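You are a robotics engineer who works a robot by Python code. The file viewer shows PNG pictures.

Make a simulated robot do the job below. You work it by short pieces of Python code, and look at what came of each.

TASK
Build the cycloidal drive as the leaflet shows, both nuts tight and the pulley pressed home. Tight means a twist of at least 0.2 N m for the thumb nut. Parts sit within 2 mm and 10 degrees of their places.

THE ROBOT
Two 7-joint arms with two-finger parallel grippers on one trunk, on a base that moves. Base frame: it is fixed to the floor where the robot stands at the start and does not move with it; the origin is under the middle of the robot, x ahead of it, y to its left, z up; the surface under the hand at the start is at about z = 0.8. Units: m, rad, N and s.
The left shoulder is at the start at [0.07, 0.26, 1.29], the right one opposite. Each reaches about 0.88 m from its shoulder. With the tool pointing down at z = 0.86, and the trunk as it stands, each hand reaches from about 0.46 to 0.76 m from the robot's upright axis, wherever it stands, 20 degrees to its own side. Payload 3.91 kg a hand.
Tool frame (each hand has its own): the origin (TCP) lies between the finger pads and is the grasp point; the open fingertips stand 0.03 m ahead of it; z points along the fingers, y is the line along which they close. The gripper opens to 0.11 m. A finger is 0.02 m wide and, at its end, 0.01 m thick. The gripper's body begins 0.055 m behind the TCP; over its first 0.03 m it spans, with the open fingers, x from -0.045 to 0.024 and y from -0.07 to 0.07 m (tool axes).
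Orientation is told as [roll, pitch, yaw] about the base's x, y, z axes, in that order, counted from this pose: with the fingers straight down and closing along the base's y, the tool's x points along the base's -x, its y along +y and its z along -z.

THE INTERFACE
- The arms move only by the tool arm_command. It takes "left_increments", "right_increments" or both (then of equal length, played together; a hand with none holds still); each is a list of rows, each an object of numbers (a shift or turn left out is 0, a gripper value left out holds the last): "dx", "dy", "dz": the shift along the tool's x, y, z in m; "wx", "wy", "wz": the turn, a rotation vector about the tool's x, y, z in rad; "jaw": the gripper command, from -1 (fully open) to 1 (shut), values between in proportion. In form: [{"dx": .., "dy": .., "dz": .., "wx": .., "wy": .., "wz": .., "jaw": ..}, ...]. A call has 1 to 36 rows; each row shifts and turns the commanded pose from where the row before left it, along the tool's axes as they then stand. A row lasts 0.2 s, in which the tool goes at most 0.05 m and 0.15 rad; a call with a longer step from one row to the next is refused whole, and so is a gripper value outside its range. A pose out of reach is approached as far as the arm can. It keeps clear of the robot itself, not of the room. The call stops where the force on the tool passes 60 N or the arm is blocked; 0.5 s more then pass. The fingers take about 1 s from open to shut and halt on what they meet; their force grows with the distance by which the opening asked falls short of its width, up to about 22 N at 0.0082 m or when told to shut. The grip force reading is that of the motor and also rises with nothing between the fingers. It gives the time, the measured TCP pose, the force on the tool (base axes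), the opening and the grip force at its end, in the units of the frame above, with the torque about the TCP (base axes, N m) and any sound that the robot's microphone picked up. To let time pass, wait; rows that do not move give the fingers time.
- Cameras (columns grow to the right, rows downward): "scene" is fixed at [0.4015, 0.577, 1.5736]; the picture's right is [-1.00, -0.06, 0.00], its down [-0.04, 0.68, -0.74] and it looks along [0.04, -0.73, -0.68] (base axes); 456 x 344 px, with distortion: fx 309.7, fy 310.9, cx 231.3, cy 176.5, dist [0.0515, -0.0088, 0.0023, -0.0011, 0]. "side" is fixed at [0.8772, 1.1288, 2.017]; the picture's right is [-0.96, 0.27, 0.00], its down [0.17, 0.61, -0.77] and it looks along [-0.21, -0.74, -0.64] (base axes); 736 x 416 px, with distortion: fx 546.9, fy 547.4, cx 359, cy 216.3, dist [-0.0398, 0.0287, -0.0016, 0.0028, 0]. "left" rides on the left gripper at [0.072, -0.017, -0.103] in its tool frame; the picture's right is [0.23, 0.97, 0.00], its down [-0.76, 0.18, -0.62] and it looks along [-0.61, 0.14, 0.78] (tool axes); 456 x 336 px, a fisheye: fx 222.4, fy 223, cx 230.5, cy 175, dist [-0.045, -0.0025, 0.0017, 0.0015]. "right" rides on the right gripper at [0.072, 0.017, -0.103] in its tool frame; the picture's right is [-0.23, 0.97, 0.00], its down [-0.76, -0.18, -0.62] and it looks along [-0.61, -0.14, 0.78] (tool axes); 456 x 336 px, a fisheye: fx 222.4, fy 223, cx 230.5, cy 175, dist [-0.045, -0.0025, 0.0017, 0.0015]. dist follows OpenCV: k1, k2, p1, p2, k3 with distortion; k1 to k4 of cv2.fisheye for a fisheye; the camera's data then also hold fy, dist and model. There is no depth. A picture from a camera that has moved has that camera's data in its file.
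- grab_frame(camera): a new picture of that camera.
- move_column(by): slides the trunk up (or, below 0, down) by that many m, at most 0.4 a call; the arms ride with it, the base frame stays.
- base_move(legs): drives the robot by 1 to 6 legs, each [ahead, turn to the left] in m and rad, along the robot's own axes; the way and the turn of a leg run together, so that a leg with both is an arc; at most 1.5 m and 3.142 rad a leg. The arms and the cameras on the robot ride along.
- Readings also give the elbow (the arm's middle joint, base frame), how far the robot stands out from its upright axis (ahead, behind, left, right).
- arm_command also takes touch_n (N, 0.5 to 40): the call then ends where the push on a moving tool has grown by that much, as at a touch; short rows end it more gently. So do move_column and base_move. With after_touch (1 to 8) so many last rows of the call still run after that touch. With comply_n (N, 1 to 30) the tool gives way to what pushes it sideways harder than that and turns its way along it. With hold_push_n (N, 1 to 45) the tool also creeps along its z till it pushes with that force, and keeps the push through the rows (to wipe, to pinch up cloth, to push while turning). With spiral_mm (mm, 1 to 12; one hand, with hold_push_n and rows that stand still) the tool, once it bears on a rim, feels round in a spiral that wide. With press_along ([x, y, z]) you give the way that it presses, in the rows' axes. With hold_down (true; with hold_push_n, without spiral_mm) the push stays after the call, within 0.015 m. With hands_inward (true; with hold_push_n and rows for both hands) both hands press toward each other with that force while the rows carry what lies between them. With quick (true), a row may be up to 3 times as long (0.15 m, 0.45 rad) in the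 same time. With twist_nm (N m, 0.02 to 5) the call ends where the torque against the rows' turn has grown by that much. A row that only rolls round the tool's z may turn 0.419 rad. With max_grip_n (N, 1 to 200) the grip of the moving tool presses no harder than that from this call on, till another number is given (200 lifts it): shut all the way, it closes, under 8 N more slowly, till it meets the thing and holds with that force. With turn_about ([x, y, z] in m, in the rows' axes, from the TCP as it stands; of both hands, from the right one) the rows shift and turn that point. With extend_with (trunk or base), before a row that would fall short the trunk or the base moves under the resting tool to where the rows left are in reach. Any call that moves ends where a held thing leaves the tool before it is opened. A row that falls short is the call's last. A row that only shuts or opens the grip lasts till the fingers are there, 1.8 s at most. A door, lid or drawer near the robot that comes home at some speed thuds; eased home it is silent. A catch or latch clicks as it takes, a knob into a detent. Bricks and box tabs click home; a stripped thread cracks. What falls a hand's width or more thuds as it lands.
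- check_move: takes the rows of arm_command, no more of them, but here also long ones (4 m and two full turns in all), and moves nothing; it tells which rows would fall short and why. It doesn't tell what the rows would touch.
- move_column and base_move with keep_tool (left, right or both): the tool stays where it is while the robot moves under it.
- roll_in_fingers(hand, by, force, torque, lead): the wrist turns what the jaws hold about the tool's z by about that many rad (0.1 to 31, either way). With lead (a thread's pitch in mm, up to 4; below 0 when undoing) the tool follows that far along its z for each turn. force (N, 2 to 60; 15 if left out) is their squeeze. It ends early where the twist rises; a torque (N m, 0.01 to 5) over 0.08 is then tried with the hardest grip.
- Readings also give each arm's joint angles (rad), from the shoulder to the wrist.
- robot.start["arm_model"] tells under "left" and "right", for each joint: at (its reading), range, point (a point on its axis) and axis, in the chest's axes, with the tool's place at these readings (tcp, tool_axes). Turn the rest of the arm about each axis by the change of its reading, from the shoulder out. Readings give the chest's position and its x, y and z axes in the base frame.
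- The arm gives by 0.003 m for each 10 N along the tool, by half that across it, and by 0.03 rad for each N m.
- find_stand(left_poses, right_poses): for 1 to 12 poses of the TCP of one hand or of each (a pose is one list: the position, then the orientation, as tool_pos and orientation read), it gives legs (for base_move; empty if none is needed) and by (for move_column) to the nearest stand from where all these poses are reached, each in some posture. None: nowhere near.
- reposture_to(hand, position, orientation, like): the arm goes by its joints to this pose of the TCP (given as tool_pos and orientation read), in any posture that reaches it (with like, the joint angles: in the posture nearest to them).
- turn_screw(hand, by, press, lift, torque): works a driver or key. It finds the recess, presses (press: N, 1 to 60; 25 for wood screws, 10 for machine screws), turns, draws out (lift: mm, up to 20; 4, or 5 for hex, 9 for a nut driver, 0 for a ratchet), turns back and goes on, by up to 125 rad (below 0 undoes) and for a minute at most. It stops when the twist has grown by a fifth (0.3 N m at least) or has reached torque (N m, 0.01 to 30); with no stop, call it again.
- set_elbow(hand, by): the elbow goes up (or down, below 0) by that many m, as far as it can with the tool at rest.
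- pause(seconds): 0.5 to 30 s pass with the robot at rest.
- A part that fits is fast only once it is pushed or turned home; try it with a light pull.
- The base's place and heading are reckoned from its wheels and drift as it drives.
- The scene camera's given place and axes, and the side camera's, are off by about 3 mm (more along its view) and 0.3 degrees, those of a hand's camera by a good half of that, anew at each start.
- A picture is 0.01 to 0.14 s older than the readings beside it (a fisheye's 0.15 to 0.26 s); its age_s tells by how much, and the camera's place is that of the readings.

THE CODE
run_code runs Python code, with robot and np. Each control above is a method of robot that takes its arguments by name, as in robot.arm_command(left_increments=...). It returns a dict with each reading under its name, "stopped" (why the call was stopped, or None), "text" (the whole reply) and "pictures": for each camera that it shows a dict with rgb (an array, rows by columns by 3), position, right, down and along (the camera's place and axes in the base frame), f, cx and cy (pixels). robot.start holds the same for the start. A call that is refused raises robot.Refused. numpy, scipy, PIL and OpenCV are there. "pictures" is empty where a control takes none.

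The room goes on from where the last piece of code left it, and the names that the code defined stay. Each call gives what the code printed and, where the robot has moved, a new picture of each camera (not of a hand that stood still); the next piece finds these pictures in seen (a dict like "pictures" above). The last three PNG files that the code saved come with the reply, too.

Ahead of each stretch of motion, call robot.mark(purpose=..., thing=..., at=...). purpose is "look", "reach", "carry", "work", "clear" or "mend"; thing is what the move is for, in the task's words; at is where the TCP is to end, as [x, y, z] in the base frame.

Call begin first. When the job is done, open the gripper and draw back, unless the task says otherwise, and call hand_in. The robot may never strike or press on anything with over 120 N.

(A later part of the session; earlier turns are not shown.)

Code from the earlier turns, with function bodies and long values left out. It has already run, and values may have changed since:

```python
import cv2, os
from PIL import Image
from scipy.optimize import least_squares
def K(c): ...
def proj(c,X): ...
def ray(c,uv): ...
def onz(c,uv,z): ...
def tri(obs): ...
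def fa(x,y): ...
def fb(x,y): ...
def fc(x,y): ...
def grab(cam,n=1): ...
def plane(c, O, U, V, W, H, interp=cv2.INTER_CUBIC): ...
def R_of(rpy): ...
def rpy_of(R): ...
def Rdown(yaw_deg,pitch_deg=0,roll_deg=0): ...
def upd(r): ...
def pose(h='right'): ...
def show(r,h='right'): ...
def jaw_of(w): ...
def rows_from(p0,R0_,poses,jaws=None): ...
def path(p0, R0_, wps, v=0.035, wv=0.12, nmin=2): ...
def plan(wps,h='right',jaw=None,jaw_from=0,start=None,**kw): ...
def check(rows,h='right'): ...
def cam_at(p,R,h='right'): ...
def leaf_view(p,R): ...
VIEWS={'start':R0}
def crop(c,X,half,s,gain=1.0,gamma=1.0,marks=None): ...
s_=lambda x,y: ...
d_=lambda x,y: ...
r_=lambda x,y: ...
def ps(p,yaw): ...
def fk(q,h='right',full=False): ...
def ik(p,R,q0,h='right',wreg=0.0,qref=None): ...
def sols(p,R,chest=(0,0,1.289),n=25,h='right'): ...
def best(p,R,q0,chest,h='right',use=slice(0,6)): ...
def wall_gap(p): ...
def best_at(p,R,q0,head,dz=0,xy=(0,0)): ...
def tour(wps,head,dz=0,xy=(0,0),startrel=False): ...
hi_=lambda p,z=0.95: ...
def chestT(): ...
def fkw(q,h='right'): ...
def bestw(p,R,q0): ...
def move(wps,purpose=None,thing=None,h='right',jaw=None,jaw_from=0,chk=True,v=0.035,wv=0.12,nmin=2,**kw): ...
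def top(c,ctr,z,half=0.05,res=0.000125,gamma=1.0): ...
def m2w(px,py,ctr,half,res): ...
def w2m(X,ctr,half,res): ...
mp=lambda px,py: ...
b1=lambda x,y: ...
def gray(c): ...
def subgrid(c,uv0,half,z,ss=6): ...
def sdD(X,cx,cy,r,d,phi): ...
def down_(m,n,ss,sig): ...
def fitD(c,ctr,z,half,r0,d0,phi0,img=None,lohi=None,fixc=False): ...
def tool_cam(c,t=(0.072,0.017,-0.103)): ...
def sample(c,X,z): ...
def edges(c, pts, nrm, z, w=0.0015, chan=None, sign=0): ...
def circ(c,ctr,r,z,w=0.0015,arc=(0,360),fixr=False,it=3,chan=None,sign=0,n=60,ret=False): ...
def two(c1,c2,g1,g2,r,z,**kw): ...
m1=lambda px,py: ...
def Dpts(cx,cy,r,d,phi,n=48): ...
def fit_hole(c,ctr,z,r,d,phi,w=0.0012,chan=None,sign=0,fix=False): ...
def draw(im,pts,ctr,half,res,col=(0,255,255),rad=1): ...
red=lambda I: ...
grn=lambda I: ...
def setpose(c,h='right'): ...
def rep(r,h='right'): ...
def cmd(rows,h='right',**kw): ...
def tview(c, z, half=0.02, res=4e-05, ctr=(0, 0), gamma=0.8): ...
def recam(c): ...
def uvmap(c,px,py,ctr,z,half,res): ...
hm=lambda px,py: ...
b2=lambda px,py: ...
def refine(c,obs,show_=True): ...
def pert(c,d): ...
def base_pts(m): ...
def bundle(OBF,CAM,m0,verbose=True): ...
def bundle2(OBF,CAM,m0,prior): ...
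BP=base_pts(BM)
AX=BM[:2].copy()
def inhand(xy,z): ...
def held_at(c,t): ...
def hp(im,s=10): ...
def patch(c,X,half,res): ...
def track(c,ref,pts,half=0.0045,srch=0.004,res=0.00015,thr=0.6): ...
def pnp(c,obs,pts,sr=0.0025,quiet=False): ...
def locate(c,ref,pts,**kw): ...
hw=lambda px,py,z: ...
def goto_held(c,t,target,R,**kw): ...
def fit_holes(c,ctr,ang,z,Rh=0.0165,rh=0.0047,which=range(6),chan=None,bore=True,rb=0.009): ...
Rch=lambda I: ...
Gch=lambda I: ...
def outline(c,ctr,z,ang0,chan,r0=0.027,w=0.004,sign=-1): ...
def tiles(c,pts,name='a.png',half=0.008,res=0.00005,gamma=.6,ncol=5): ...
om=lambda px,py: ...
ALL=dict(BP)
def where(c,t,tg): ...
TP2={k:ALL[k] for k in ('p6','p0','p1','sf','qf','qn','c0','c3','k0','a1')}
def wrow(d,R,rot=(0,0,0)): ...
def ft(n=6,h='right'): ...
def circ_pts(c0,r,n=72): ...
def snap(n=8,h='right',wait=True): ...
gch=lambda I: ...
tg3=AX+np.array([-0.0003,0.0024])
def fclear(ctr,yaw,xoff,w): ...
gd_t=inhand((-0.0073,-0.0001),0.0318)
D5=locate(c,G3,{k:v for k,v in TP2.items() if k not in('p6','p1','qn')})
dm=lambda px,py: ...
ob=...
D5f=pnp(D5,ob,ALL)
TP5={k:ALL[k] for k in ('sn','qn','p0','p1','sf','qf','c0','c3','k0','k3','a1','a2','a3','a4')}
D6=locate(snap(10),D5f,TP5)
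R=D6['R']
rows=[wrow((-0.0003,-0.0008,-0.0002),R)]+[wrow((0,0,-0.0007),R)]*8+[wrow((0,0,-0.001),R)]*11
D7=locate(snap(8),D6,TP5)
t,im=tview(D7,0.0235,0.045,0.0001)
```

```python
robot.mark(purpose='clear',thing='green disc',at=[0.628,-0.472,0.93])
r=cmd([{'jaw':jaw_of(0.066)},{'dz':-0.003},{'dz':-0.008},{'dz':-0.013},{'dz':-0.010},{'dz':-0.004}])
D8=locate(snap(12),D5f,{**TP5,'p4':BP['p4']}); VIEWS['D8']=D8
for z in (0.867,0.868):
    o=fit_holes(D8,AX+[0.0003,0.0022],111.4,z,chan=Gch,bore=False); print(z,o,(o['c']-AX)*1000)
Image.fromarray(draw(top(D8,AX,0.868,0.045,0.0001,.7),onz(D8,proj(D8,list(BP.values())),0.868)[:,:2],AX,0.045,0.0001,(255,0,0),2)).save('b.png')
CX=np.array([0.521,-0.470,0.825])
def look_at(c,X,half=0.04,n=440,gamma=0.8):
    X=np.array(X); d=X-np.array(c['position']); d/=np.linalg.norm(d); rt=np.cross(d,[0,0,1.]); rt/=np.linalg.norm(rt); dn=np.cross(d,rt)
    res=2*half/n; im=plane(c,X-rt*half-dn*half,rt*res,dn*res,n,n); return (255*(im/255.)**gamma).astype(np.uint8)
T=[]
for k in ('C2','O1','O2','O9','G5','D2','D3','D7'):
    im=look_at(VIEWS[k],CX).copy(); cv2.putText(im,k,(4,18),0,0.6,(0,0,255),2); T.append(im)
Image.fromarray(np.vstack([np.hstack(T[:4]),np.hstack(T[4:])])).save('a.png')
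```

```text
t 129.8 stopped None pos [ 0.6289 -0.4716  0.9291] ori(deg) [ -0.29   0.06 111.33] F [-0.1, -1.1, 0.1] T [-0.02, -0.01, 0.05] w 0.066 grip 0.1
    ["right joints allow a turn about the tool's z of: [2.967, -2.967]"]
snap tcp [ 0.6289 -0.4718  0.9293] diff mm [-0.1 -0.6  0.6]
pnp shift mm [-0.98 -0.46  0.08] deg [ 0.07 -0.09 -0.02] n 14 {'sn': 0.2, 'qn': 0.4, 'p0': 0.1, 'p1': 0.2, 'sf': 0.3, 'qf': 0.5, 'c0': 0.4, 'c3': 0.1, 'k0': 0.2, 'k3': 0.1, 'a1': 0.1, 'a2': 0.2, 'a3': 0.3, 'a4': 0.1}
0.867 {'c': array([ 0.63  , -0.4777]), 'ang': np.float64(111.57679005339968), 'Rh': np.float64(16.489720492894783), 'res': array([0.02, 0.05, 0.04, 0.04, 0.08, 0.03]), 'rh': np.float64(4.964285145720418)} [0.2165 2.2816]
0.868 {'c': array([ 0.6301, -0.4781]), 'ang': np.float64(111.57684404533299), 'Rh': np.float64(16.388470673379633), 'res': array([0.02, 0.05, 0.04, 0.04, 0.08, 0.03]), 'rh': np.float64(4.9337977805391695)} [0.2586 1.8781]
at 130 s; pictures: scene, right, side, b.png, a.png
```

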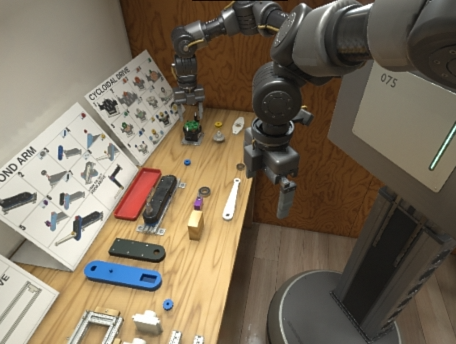

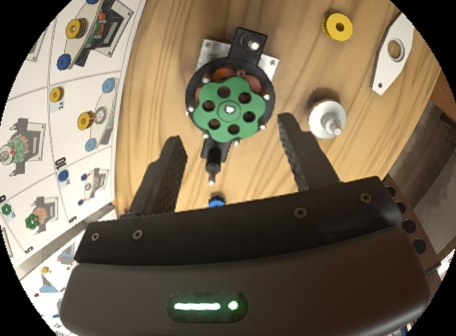

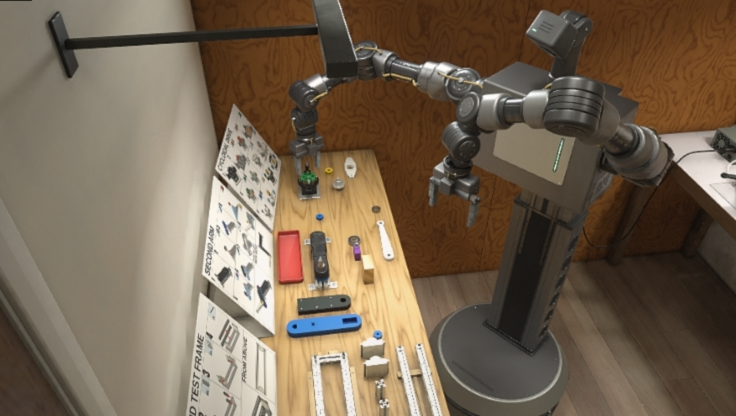

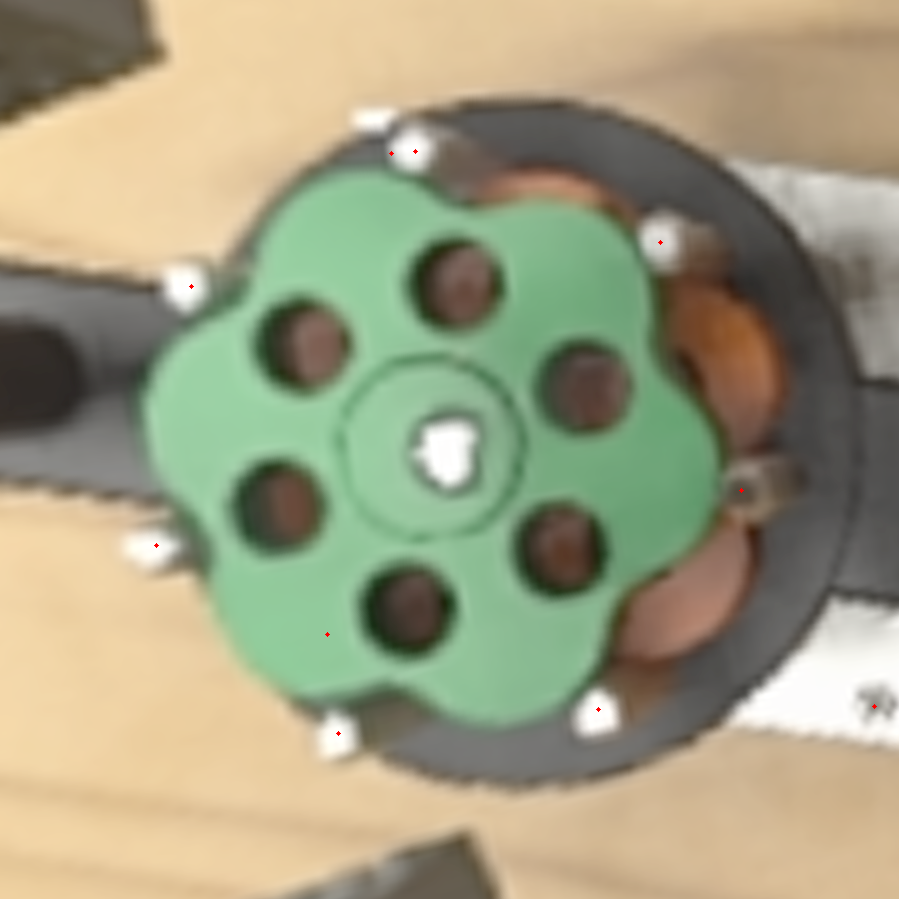

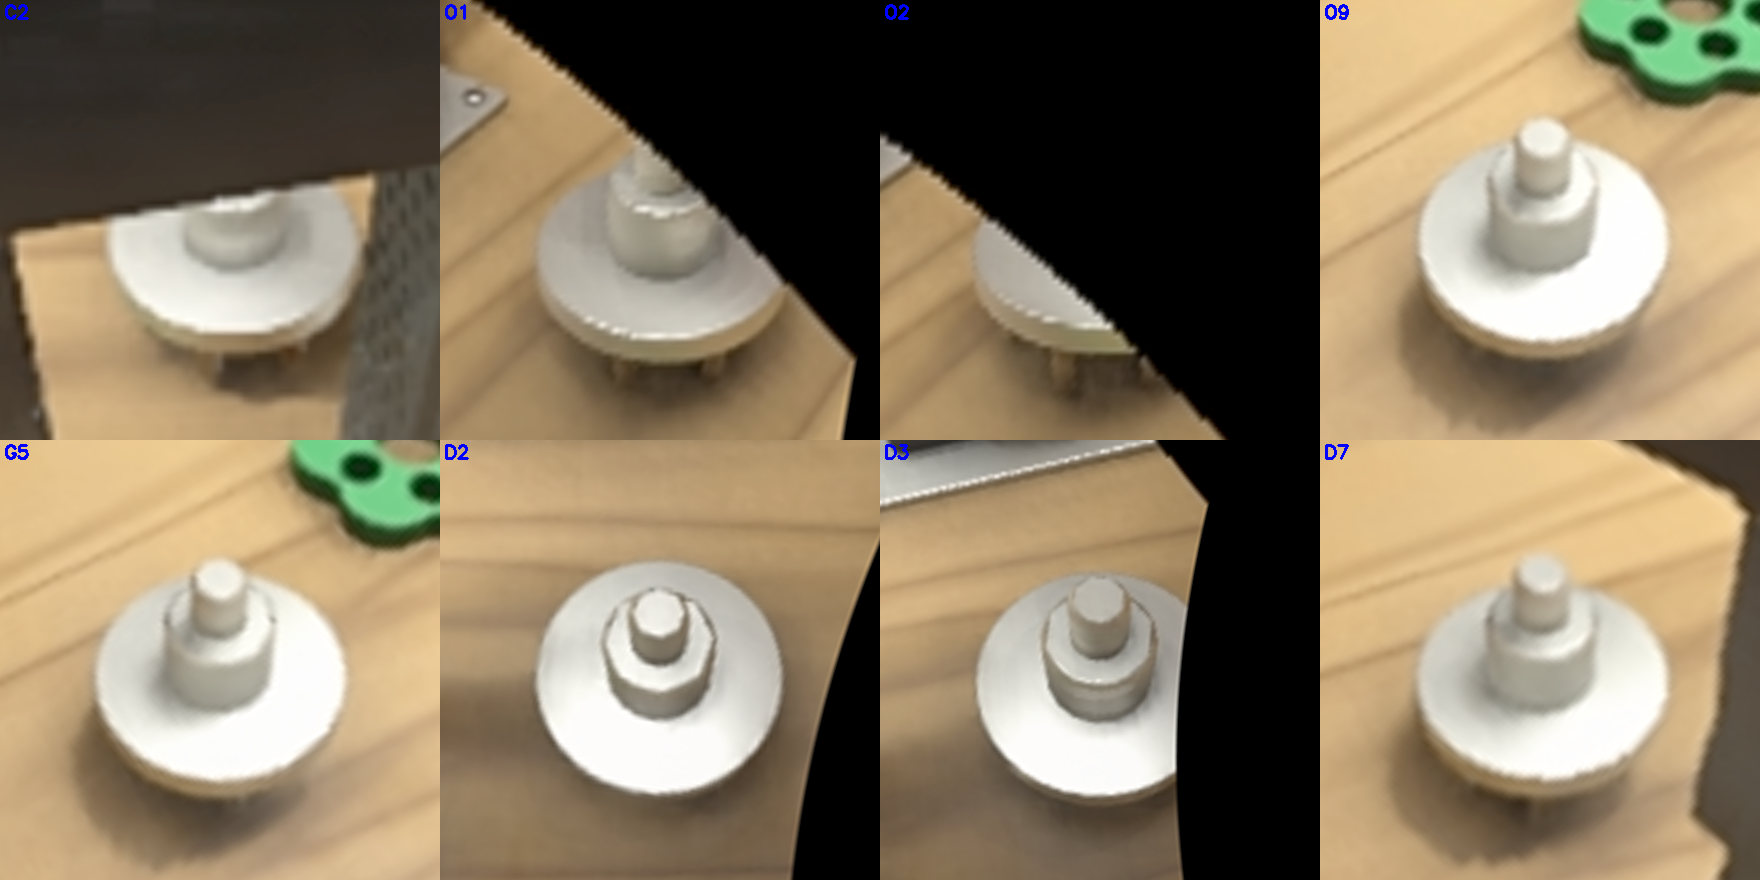

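```python
bl=lambda I:I[...,2]
for z in (0.822,0.825,0.828):
    print(z)
    for k in ('O9','G5','D2','D7','D8','H6'):
        try:
            c=VIEWS[k]; a=circ(c,(0.521,-0.470),0.0225,z,w=0.004,chan=bl,sign=-1,it=5); print('   ',k,a[0],round(a[1]*1000,2),round(a[2],2))
        except Exception as e: print(k,e)
T=[]
for k in ('C2','C3','O1','O2'):
    im=look_at(VIEWS[k],(0.521,-0.470,0.812),0.03,800,0.8).copy(); cv2.putText(im,k,(4,18),0,0.6,(0,0,255),2); T.append(im)
Image.fromarray(np.vstack([np.hstack(T[:2]),np.hstack(T[2:])])).save('a.png')
```

```text
0.822
    O9 [ 0.5218 -0.47  ] 22.73 0.08
    G5 [ 0.5211 -0.4701] 22.83 0.04
    D2 [ 0.52   -0.4696] 22.62 0.06
    D7 [ 0.5218 -0.4701] 22.84 0.09
    D8 [ 0.5213 -0.4698] 23.01 0.1
    H6 [ 0.5217 -0.4696] 21.66 0.09
0.825
    O9 [ 0.5233 -0.4716] 22.31 0.08
    G5 [ 0.5227 -0.4714] 22.43 0.04
    D2 [ 0.519  -0.4694] 22.12 0.06
    D7 [ 0.5238 -0.4713] 22.44 0.09
    D8 [ 0.523  -0.4709] 22.68 0.1
    H6 [ 0.5223 -0.4696] 21.34 0.09
0.828
    O9 [ 0.5248 -0.4731] 21.88 0.08
    G5 [ 0.5243 -0.4727] 22.04 0.04
    D2 [ 0.5179 -0.4693] 21.62 0.05
    D7 [ 0.5259 -0.4726] 22.03 0.09
    D8 [ 0.5246 -0.472 ] 22.35 0.1
    H6 [ 0.5229 -0.4695] 21.02 0.09
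at 130 s; pictures: a.png
```

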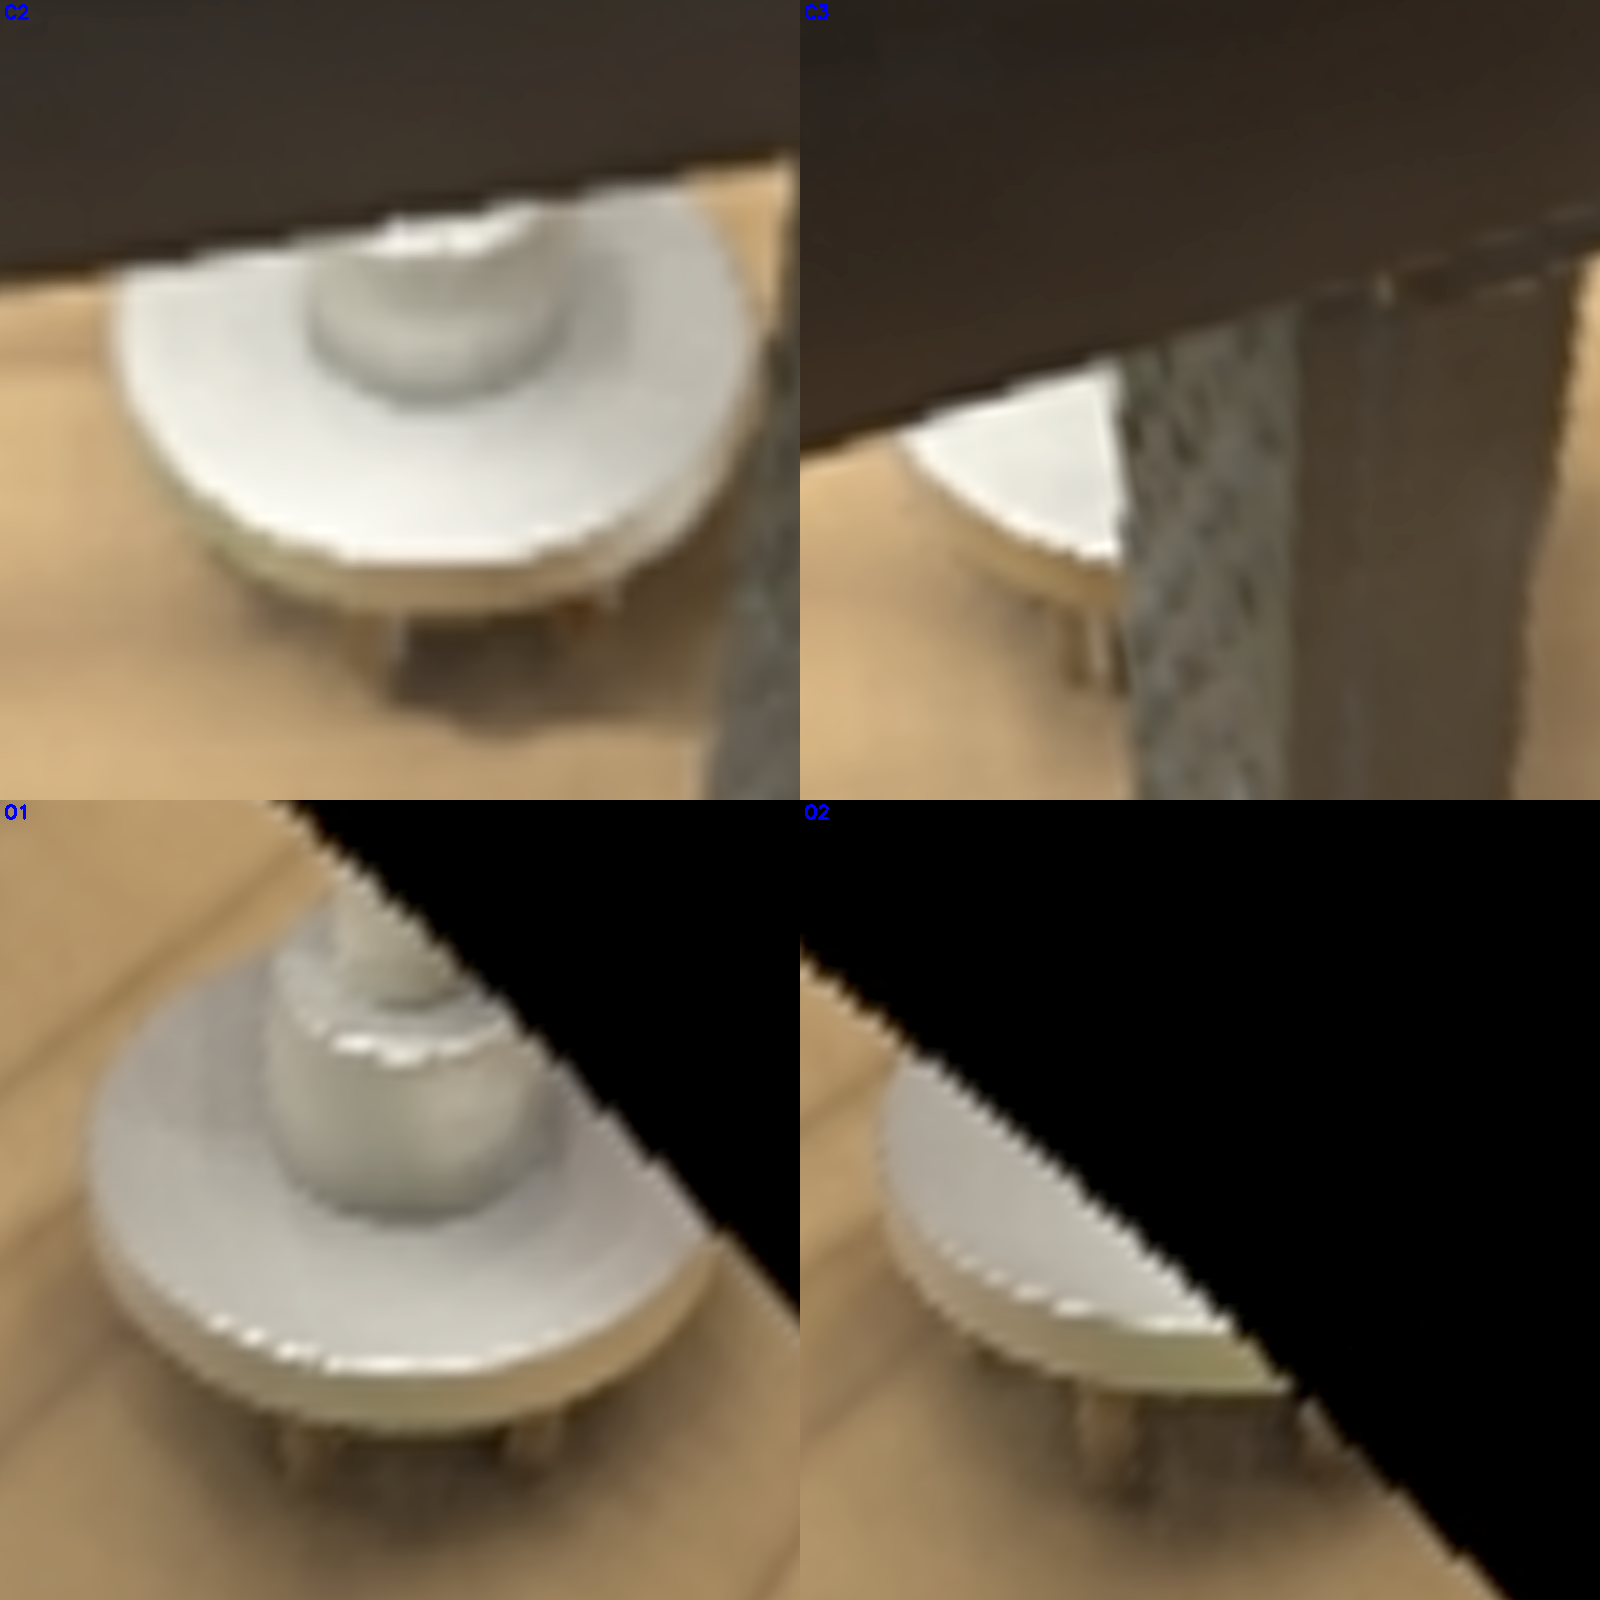

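```python
def la_uv(c,X,px,py,half,n):
    X=np.array(X); d=X-np.array(c['position']); d/=np.linalg.norm(d); rt=np.cross(d,[0,0,1.]); rt/=np.linalg.norm(rt); dn=np.cross(d,rt)
    res=2*half/n; return proj(c,X+rt*(px*res-half)+dn*(py*res-half))[0]
def cyl_hit(c,uv,ctr,Rr):
    r=ray(c,uv)[0]; p=np.array(c['position']); a=r[:2]@r[:2]; b=2*r[:2]@(p[:2]-ctr); cc=(p[:2]-ctr)@(p[:2]-ctr)-Rr**2
    t=(-b-np.sqrt(b*b-4*a*cc))/(2*a); X=p+t*r; return np.degrees(np.arctan2(*(X[:2]-ctr)[::-1])),X[2]
X0=(0.521,-0.470,0.812)
rim={'C2':[(115,330),(150,440),(240,520),(430,565),(620,515),(720,420),(752,330),(710,220)],
     'O1':[(88,350),(110,270),(190,175),(120,440),(220,522),(400,567),(560,545),(690,465)],
     'O2':[(78,330),(100,270),(100,410),(170,465),(270,507),(380,527)],
     'C3':[(105,440),(160,500),(240,545),(310,562)]}
pk={'C2':[(375,650),(590,605)],'O1':[(305,650),(533,645)],'O2':[(307,640)],'C3':[(287,640)]}
for k in rim:
    c=VIEWS[k]; E=onz(c,[la_uv(c,X0,*a,0.03,800) for a in rim[k]],0.8215)[:,:2]*1000
    s=least_squares(lambda p:np.r_[np.linalg.norm(E-p[:2],axis=1)-p[2],(p[2]-23)*2],[521,-470,23]); ctr=s.x[:2]/1000
    print(k,s.x,np.abs(s.fun).max().round(2),[(round(float(a%60),1),round(float(z),4)) for a,z in (cyl_hit(c,la_uv(c,X0,*q,0.03,800),ctr,0.0164) for q in pk[k])])
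# boss and shaft tops
for nm,r0,z0 in (('boss',0.0095,0.838),('shaft',0.004,0.852)):
    ob=[]
    for k,pt in {'boss':{'O9':(1543-1320,180),'G5':(219,622-440),'D2':(659-440,642-440),'D7':(1541-1320,620-440)},'shaft':{'O9':(1543-1320,138),'G5':(218,579-440),'D2':(657-440,613-440),'D7':(1540-1320,574-440)}}[nm].items():
        ob.append((VIEWS[k],la_uv(VIEWS[k],CX,*pt,0.04,440)))
    print(nm,tri(ob))
```

```text
C2 [ 520.3105 -472.0726   22.9882] 0.38 [(32.4, 0.8023), (34.1, 0.8015)]
O1 [ 519.3929 -468.6739   23.2237] 0.52 [(26.4, 0.8024), (27.8, 0.8022)]
O2 [ 520.1226 -468.0076   22.9931] 0.33 [(30.1, 0.8036)]
C3 [ 518.2553 -470.2046   22.9969] 0.14 [(31.6, 0.8043)]
boss (array([ 0.5205, -0.4695,  0.8355]), [array([ 0.14, -0.62]), array([-0.24,  0.17]), array([-0.15,  0.45]), array([0.12, 0.16])])
shaft (array([ 0.5206, -0.4695,  0.8473]), [array([ 0.45, -0.39]), array([-0.54,  0.14]), array([-0.03, -0.14]), array([-0.03,  0.25])])
at 130 s; pictures: none, as the robot has not moved
```

```python
Yg=Rdown(91); pg=np.array([0.5215,-0.470,0.882])
setpose(D8)
r=move([((0.60,-0.471,0.94),Rdown(106)),((0.54,-0.470,0.92),Rdown(94)),(pg,Yg)],'reach','output carrier',jaw=jaw_of(0.04),jaw_from=1,v=0.028)
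K1=snap(10); VIEWS['K1']=K1
a=circ(K1,(0.521,-0.470),0.023,0.8215,w=0.004,chan=bl,sign=-1,it=5,arc=(200,340),fixr=True); print(a)
Image.fromarray(draw(top(K1,(0.521,-0.470),0.8215,0.04,0.0001),circ_pts(a[0],0.023),(0.521,-0.470),0.04,0.0001,(255,0,0))).save('a.png')
```

```text
t 132.1 stopped None pos [ 0.5229 -0.4689  0.8817] ori(deg) [ 0.11  0.06 91.04] F [0.1, 0.0, 0.5] T [0.0, 0.03, 0.0] w 0.0399 grip 0.0
   err mm [ 1.4  1.1 -0.3] deg [-0.06  0.11  0.04] q [0.763, 1.737, -1.532, 1.74, -0.805, 0.0, 0.517]
    ["right joints allow a turn about the tool's z of: [2.443, -3.491]"]
snap tcp [ 0.5229 -0.469   0.8816] diff mm [ 0.3 -0.1 -0.8]
(array([ 0.5205, -0.4691]), 0.023, 0.08671911817507537)
at 133 s; pictures: scene, right, side, a.png
```

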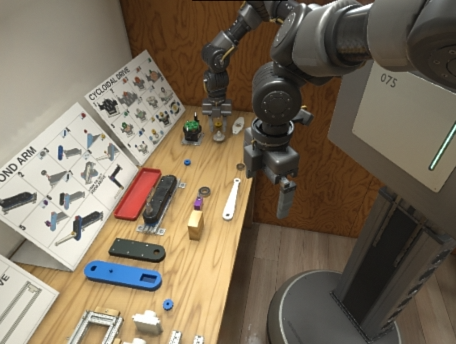

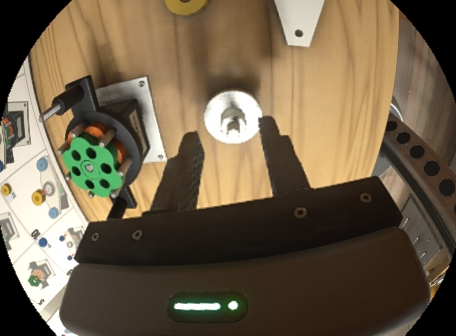

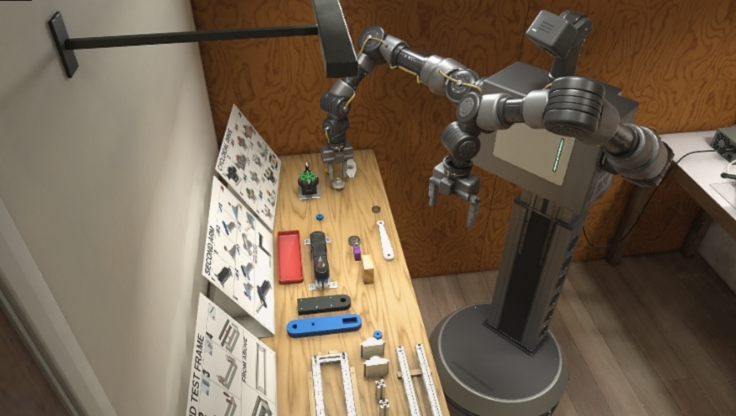

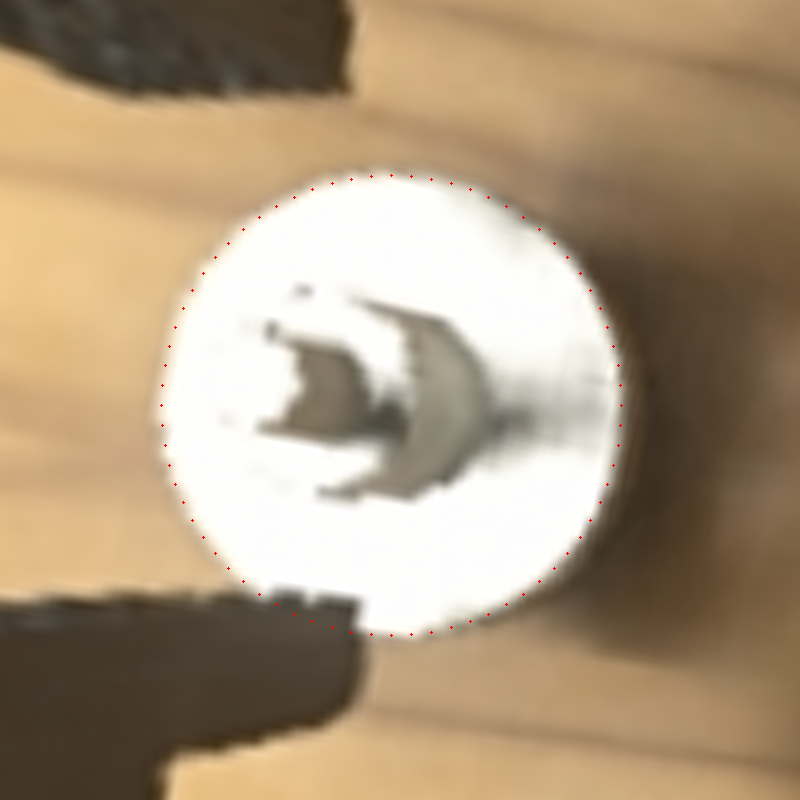

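```python
setpose(K1)
r=move([((0.5205,-0.4691,0.8545),Rdown(91))],'reach','output carrier',jaw=jaw_of(0.028),v=0.012)
K2=snap(10); VIEWS['K2']=K2
zt=K2['tcp'][2]-0.8215; print(zt)
t,im=tview(K2,zt,0.035,0.00008)
a=circ(t,(0,0),0.023,-zt,w=0.003,chan=bl,sign=-1,it=5,arc=[(115,245),(-20,15)]); print(a)
Image.fromarray(draw(im,circ_pts(a[0],a[1]),(0,0),0.035,0.00008,(255,0,0))).save('a.png')
```

```text
t 133.9 stopped None pos [ 0.5206 -0.4671  0.8542] ori(deg) [ 0.17  0.17 90.58] F [-0.8, 0.3, -0.1] T [0.02, 0.02, 0.0] w 0.0277 grip 0.1
   err mm [ 0.1  2.  -0.3] deg [-0.17  0.17 -0.42] q [0.731, 1.688, -1.578, 1.7, -0.728, -0.009, 0.524]
    ["right joints allow a turn about the tool's z of: [2.443, -3.491]"]
snap tcp [ 0.5197 -0.4684  0.8541] diff mm [-1.3 -2.7 -0.4]
0.03261492391119514
(array([-0.0015, -0.    ]), np.float64(0.022686101466961855), 0.1095987845382318)
at 134 s; pictures: scene, right, side, a.png
```

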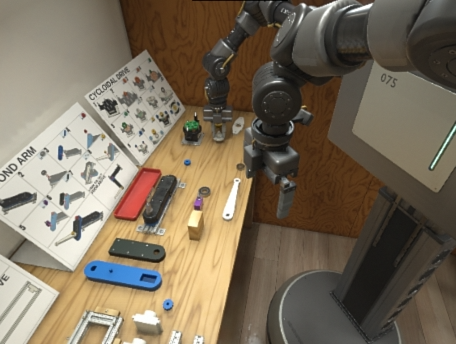

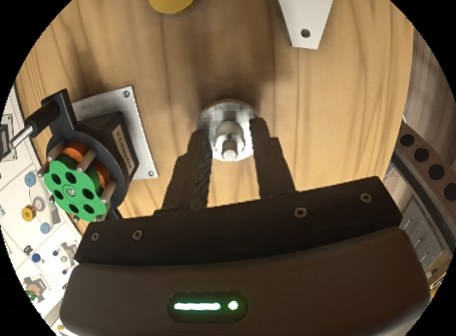

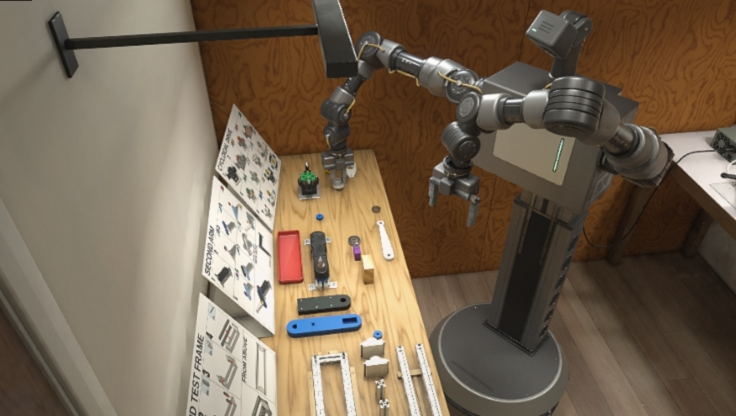

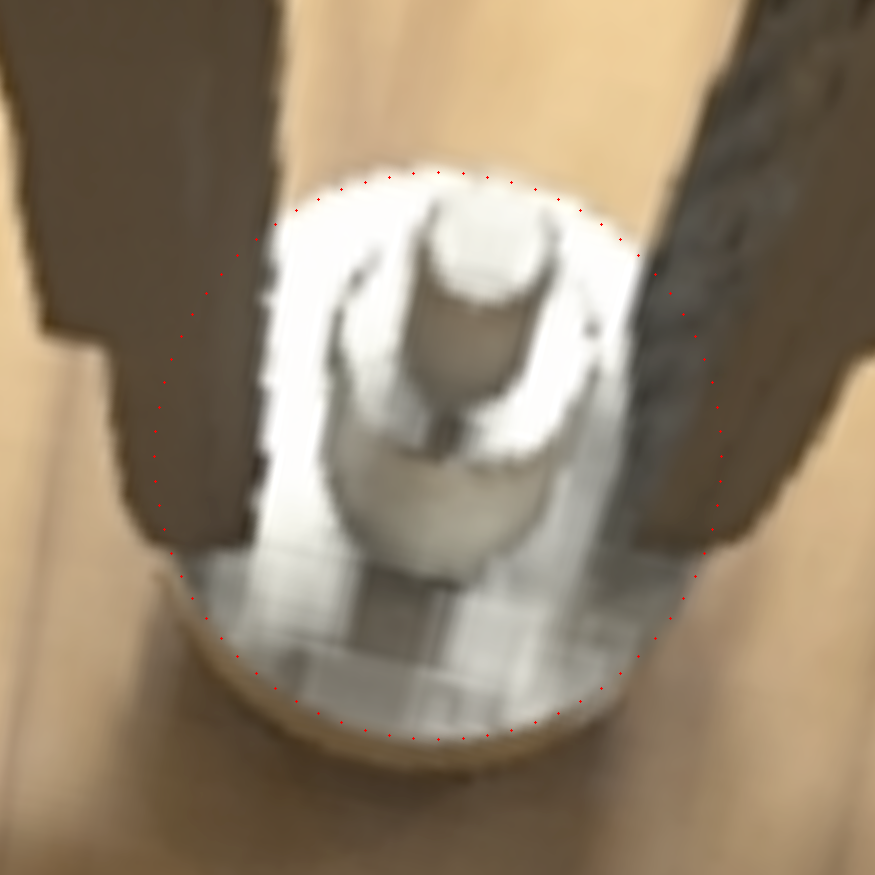

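```python
r=cmd([{'jaw':1.0}])
K3=snap(8,wait=False); VIEWS['K3']=K3
yawK=np.degrees(rpy_of(K3['R'])[2]); print('yaw at grasp',yawK,np.degrees(rpy_of(K2['R'])[2]))
pin_rel=30.5-yawK
tg4=AX+np.array([0.0002,-0.0003])
car_t=inhand((-0.0013,0.0),0.0326+0.0218)   # pin tips
Yi=Rdown(111.2-60-pin_rel); print(np.degrees(rpy_of(Yi)))
ph_=np.r_[tg4+[0,0.001],0.879]-Yi@car_t; print(ph_)
setpose(K3)
r=move([((0.523,-0.469,0.905),Rdown(92)),((0.555,-0.472,0.945),Rdown(99)),((0.615,-0.477,0.948),Rdown(109)),(ph_,Yi)],'carry','output carrier',v=0.028)
c=snap(12)
K4=locate(c,D8,{k:v for k,v in TP5.items() if k not in('sn','qn')}); VIEWS['K4']=K4
t,im=tview(K4,0.0326,0.04,0.00008); Image.fromarray(im).save('a.png')
where(K4,car_t,tg4)
Image.fromarray(draw(top(K4,AX,0.87,0.075,0.000125,.7),onz(K4,proj(K4,list(ALL.values())),0.87)[:,:2],AX,0.075,0.000125,(255,0,0),2)).save('b.png')
```

```text
t 135.2 stopped None pos [ 0.5207 -0.4673  0.8542] ori(deg) [ 0.17  0.17 90.58] F [0.4, -0.6, 0.0] T [-0.03, -0.02, -0.02] w 0.0186 grip 22.0
    ['right_mean force: [0.04, -0.15, 0.09]', "right joints allow a turn about the tool's z of: [2.443, -3.491]"]
snap tcp [ 0.52   -0.4686  0.854 ] diff mm [-1.4 -2.7 -0.5]
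yaw at grasp 90.65698870800007 90.6589836094682
[  0.      0.    111.357]
[ 0.6295 -0.4781  0.9334]
t 137.7 stopped None pos [ 0.6288 -0.4782  0.9346] ori(deg) [ -0.29   0.   111.38] F [0.5, 0.0, -0.9] T [0.0, 0.0, 0.02] w 0.0186 grip 21.9
   err mm [-0.74 -0.12  1.2 ] deg [ 0.1  -0.27  0.03] q [0.829, 1.58, -1.185, 1.346, -1.218, 0.084, -0.065]
    ["right joints allow a turn about the tool's z of: [2.967, -2.793]"]
snap tcp [ 0.6287 -0.4783  0.9347] diff mm [-0.2  0.1  0.4]
pnp shift mm [-1.68 -0.12  0.53] deg [ 0.08 -0.07 -0.  ] n 12 {'p0': 0.2, 'p1': 0.3, 'sf': 0.2, 'qf': 1.0, 'c0': 0.4, 'c3': 0.2, 'k0': 0.7, 'k3': 0.1, 'a1': 0.1, 'a2': 0.2, 'a3': 0.5, 'a4': 0.2}
held pt [ 0.6278 -0.4794  0.8808] off mm [-2.26  0.88] rpy [ -0.32  -0.09 111.39]
at 138 s; pictures: scene, right, side, a.png, b.png
```

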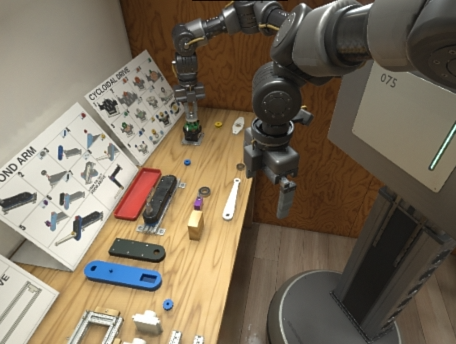

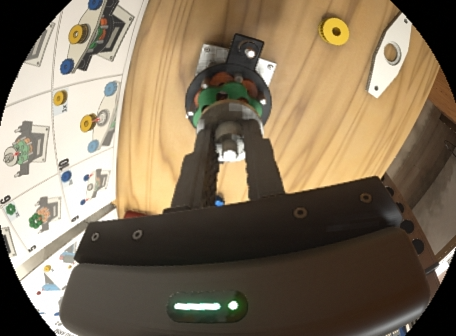

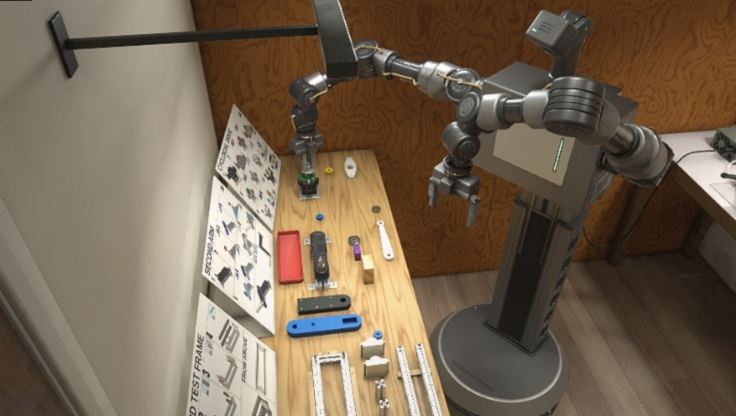

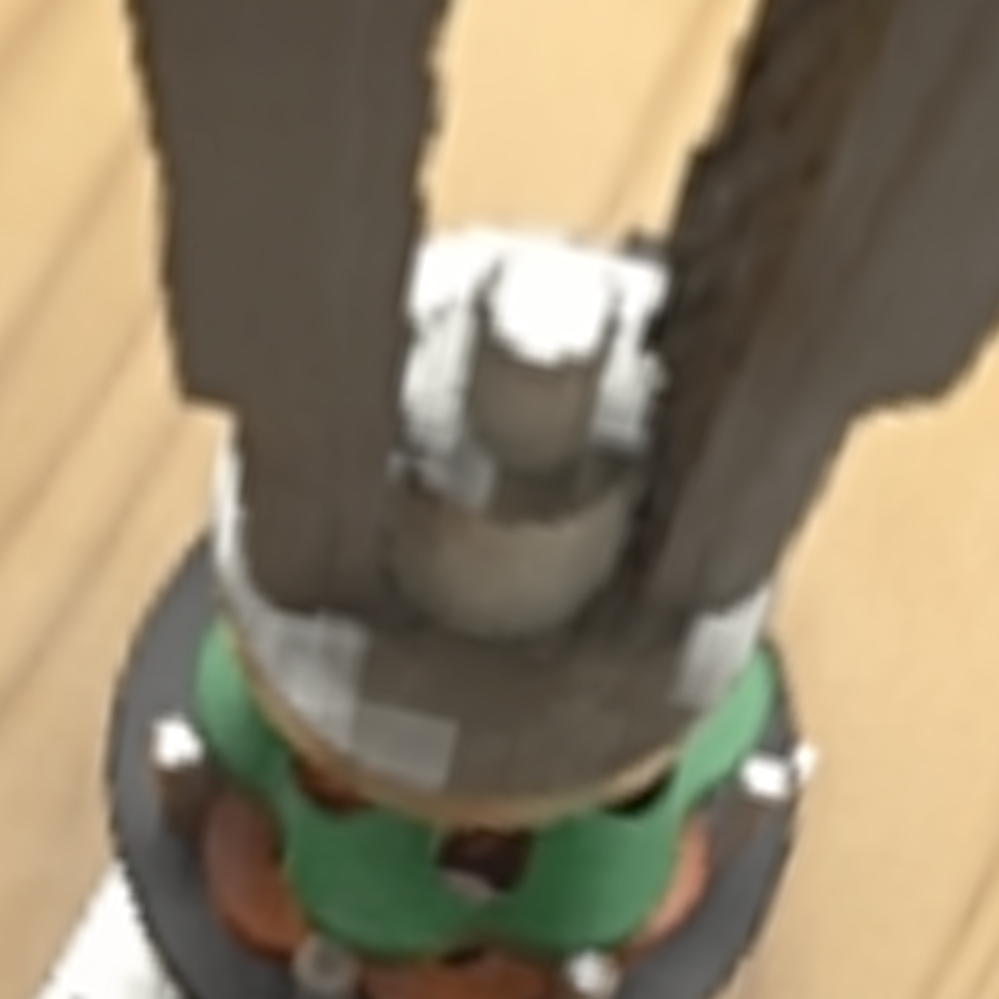

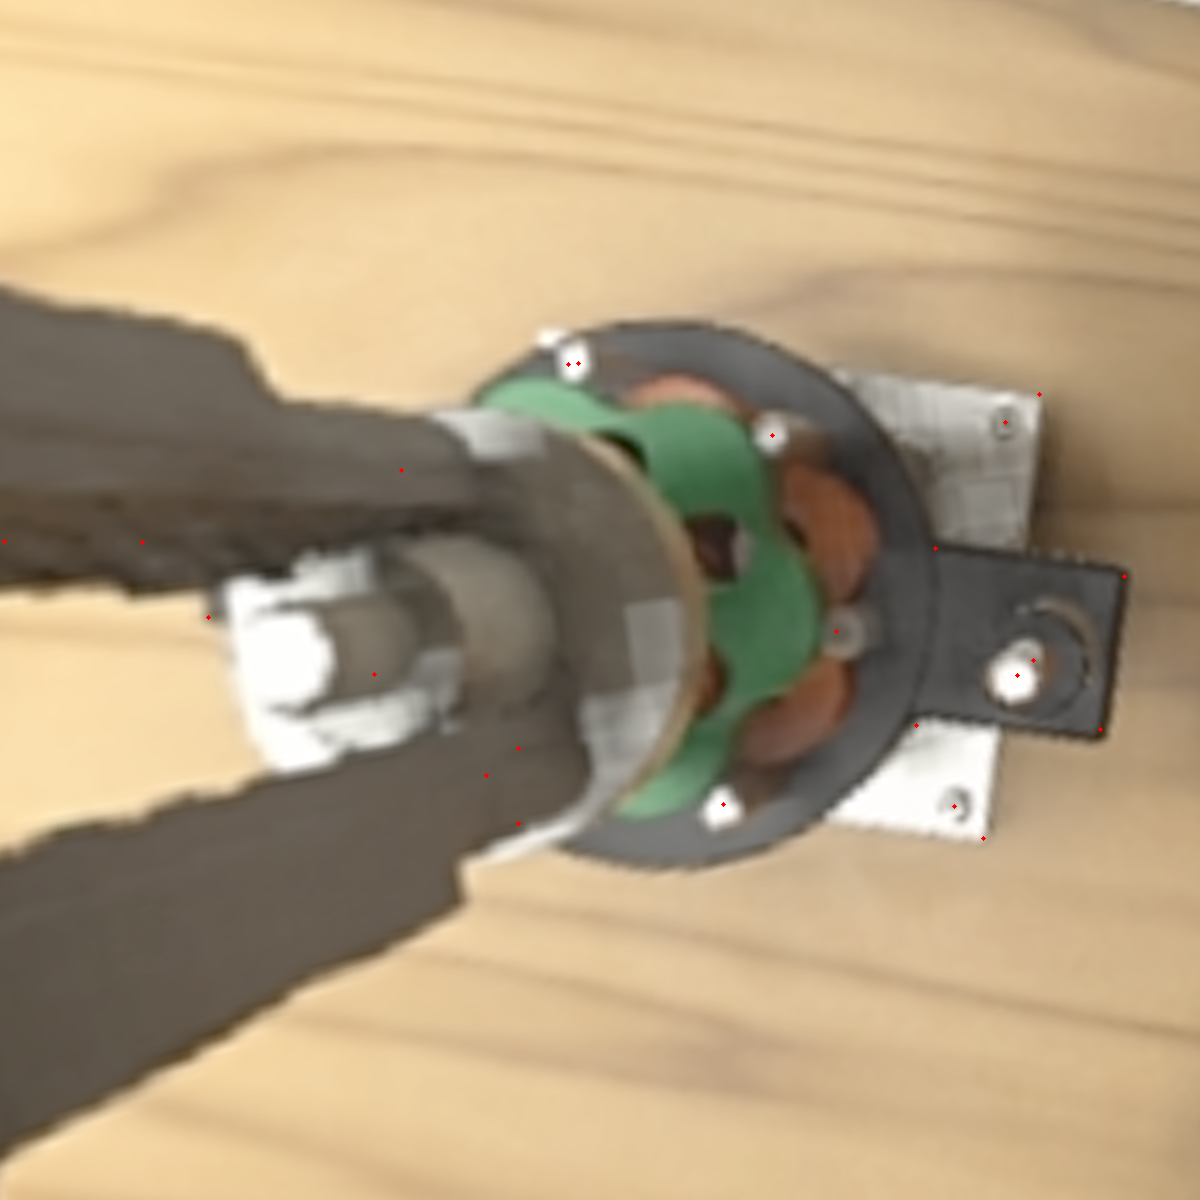

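```python
R=K4['R']
robot.mark(purpose='work',thing='output carrier',at=[0.6295,-0.479,0.906])
r=cmd([wrow((0.0009,0,-0.003),R),wrow((0.0009,0,-0.0045),R),wrow((0.0004,0,-0.002),R)]+[wrow((0,0,-0.001),R)]*7,touch_n=3)
TP6={k:v for k,v in {**TP5,'p2':BP['p2'],'p6':BP['p6']}.items() if k not in('sn','qn')}
K5=locate(snap(10),K4,TP6); VIEWS['K5']=K5
where(K5,car_t,tg4)
t,im=tview(K5,0.0326,0.04,0.00008); Image.fromarray(im).save('a.png')
```

```text
t 140.7 stopped None pos [ 0.6315 -0.4788  0.9175] ori(deg) [ -0.29   0.   111.38] F [-0.7, -0.3, -0.7] T [-0.04, -0.02, 0.0] w 0.0186 grip 22.2
    ["right joints allow a turn about the tool's z of: [2.967, -2.793]"]
snap tcp [ 0.6315 -0.4792  0.9178] diff mm [ 0.3 -0.5  0.4]
pnp shift mm [-1.81 -0.36  0.5 ] deg [ 0.03 -0.   -0.04] n 13 {'p0': 0.4, 'sf': 0.2, 'qf': 0.8, 'c0': 0.2, 'c3': 0.2, 'k0': 0.1, 'k3': 0.1, 'a1': 0.1, 'a2': 0.2, 'a3': 0.2, 'a4': 0.0, 'p2': 0.0, 'p6': 0.3}
held pt [ 0.6304 -0.4806  0.8639] off mm [ 0.43 -0.28] rpy [ -0.29  -0.06 111.36]
at 141 s; pictures: scene, right, side, a.png
```

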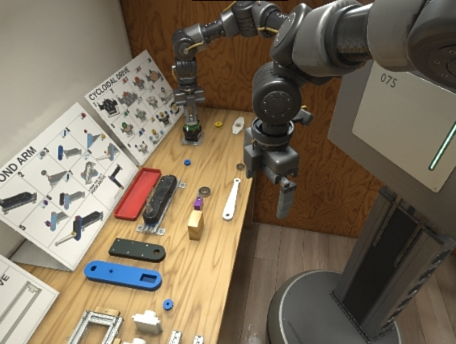

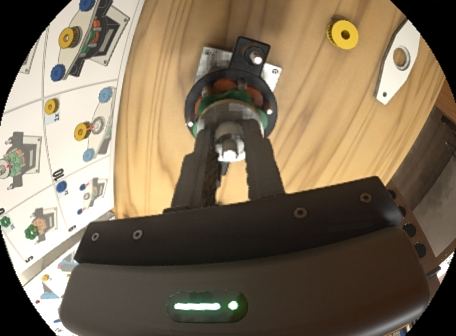

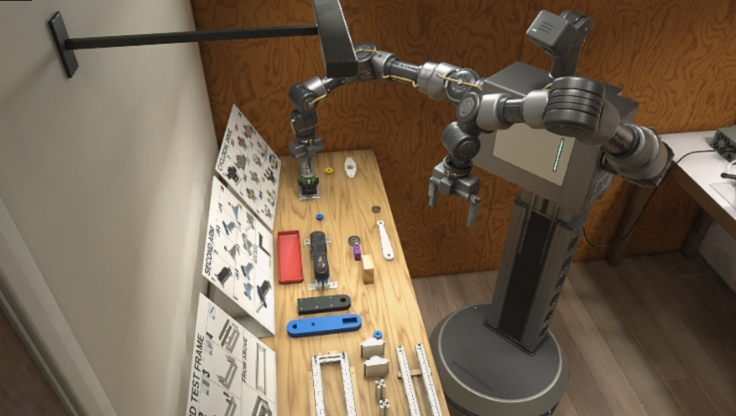

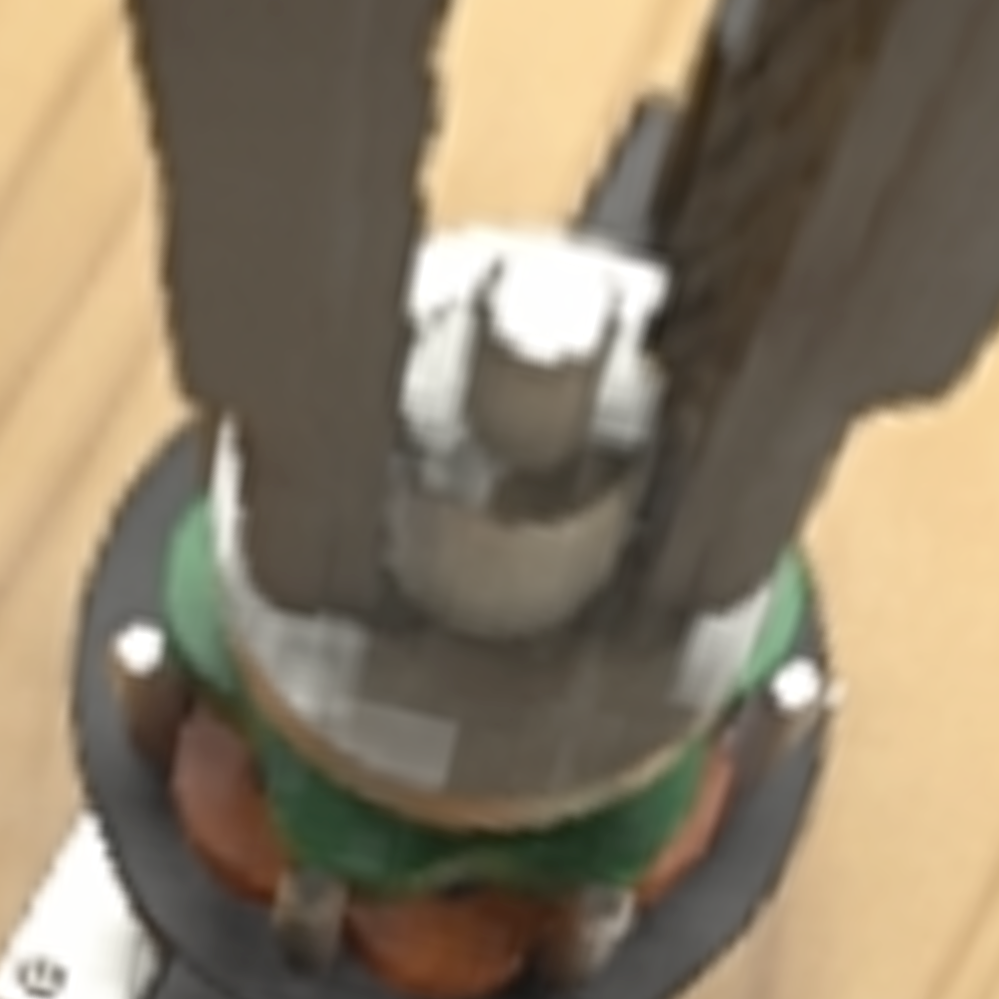

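```python
R=K5['R']
r=cmd([wrow((-0.0003,0.0003,-0.0008),R)]+[wrow((0,0,-0.0009),R)]*20,touch_n=4)
K6=locate(snap(10),K5,TP6); VIEWS['K6']=K6
where(K6,car_t,tg4)
t,im=tview(K6,0.0326,0.04,0.00008); Image.fromarray(im).save('a.png')
```

```text
t 143.2 stopped stopped in row 7 (right hand): the force on the tool changed by as much as was asked; the commanded pose now lies on the row's line, as far along as the tool got pos [ 0.6311 -0.4794  0.916 ] ori(deg) [ -0.29   0.   111.38] F [-0.5, -0.4, 0.9] T [-0.03, -0.01, 0.04] w 0.0186 grip 21.9
    ["right joints allow a turn about the tool's z of: [2.967, -2.793]", "stopped in row 7 (right hand): the force on the tool changed by as much as was asked; the commanded pose now lies on the row's line, as far along as the tool got"]
snap tcp [ 0.6314 -0.479   0.9158] diff mm [ 0.6  0.6 -0.4]
pnp shift mm [-0.97  0.36  0.29] deg [-0.02 -0.03  0.07] n 14 {'p0': 0.1, 'p1': 0.2, 'sf': 0.1, 'qf': 0.4, 'c0': 0.3, 'c3': 0.2, 'k0': 0.1, 'k3': 0.1, 'a1': 0.2, 'a2': 0.1, 'a3': 0.4, 'a4': 0.3, 'p2': 0.1, 'p6': 0.1}
held pt [ 0.6311 -0.4798  0.8617] off mm [1.09 0.53] rpy [ -0.24  -0.02 111.42]
at 144 s; pictures: scene, side, a.png
```

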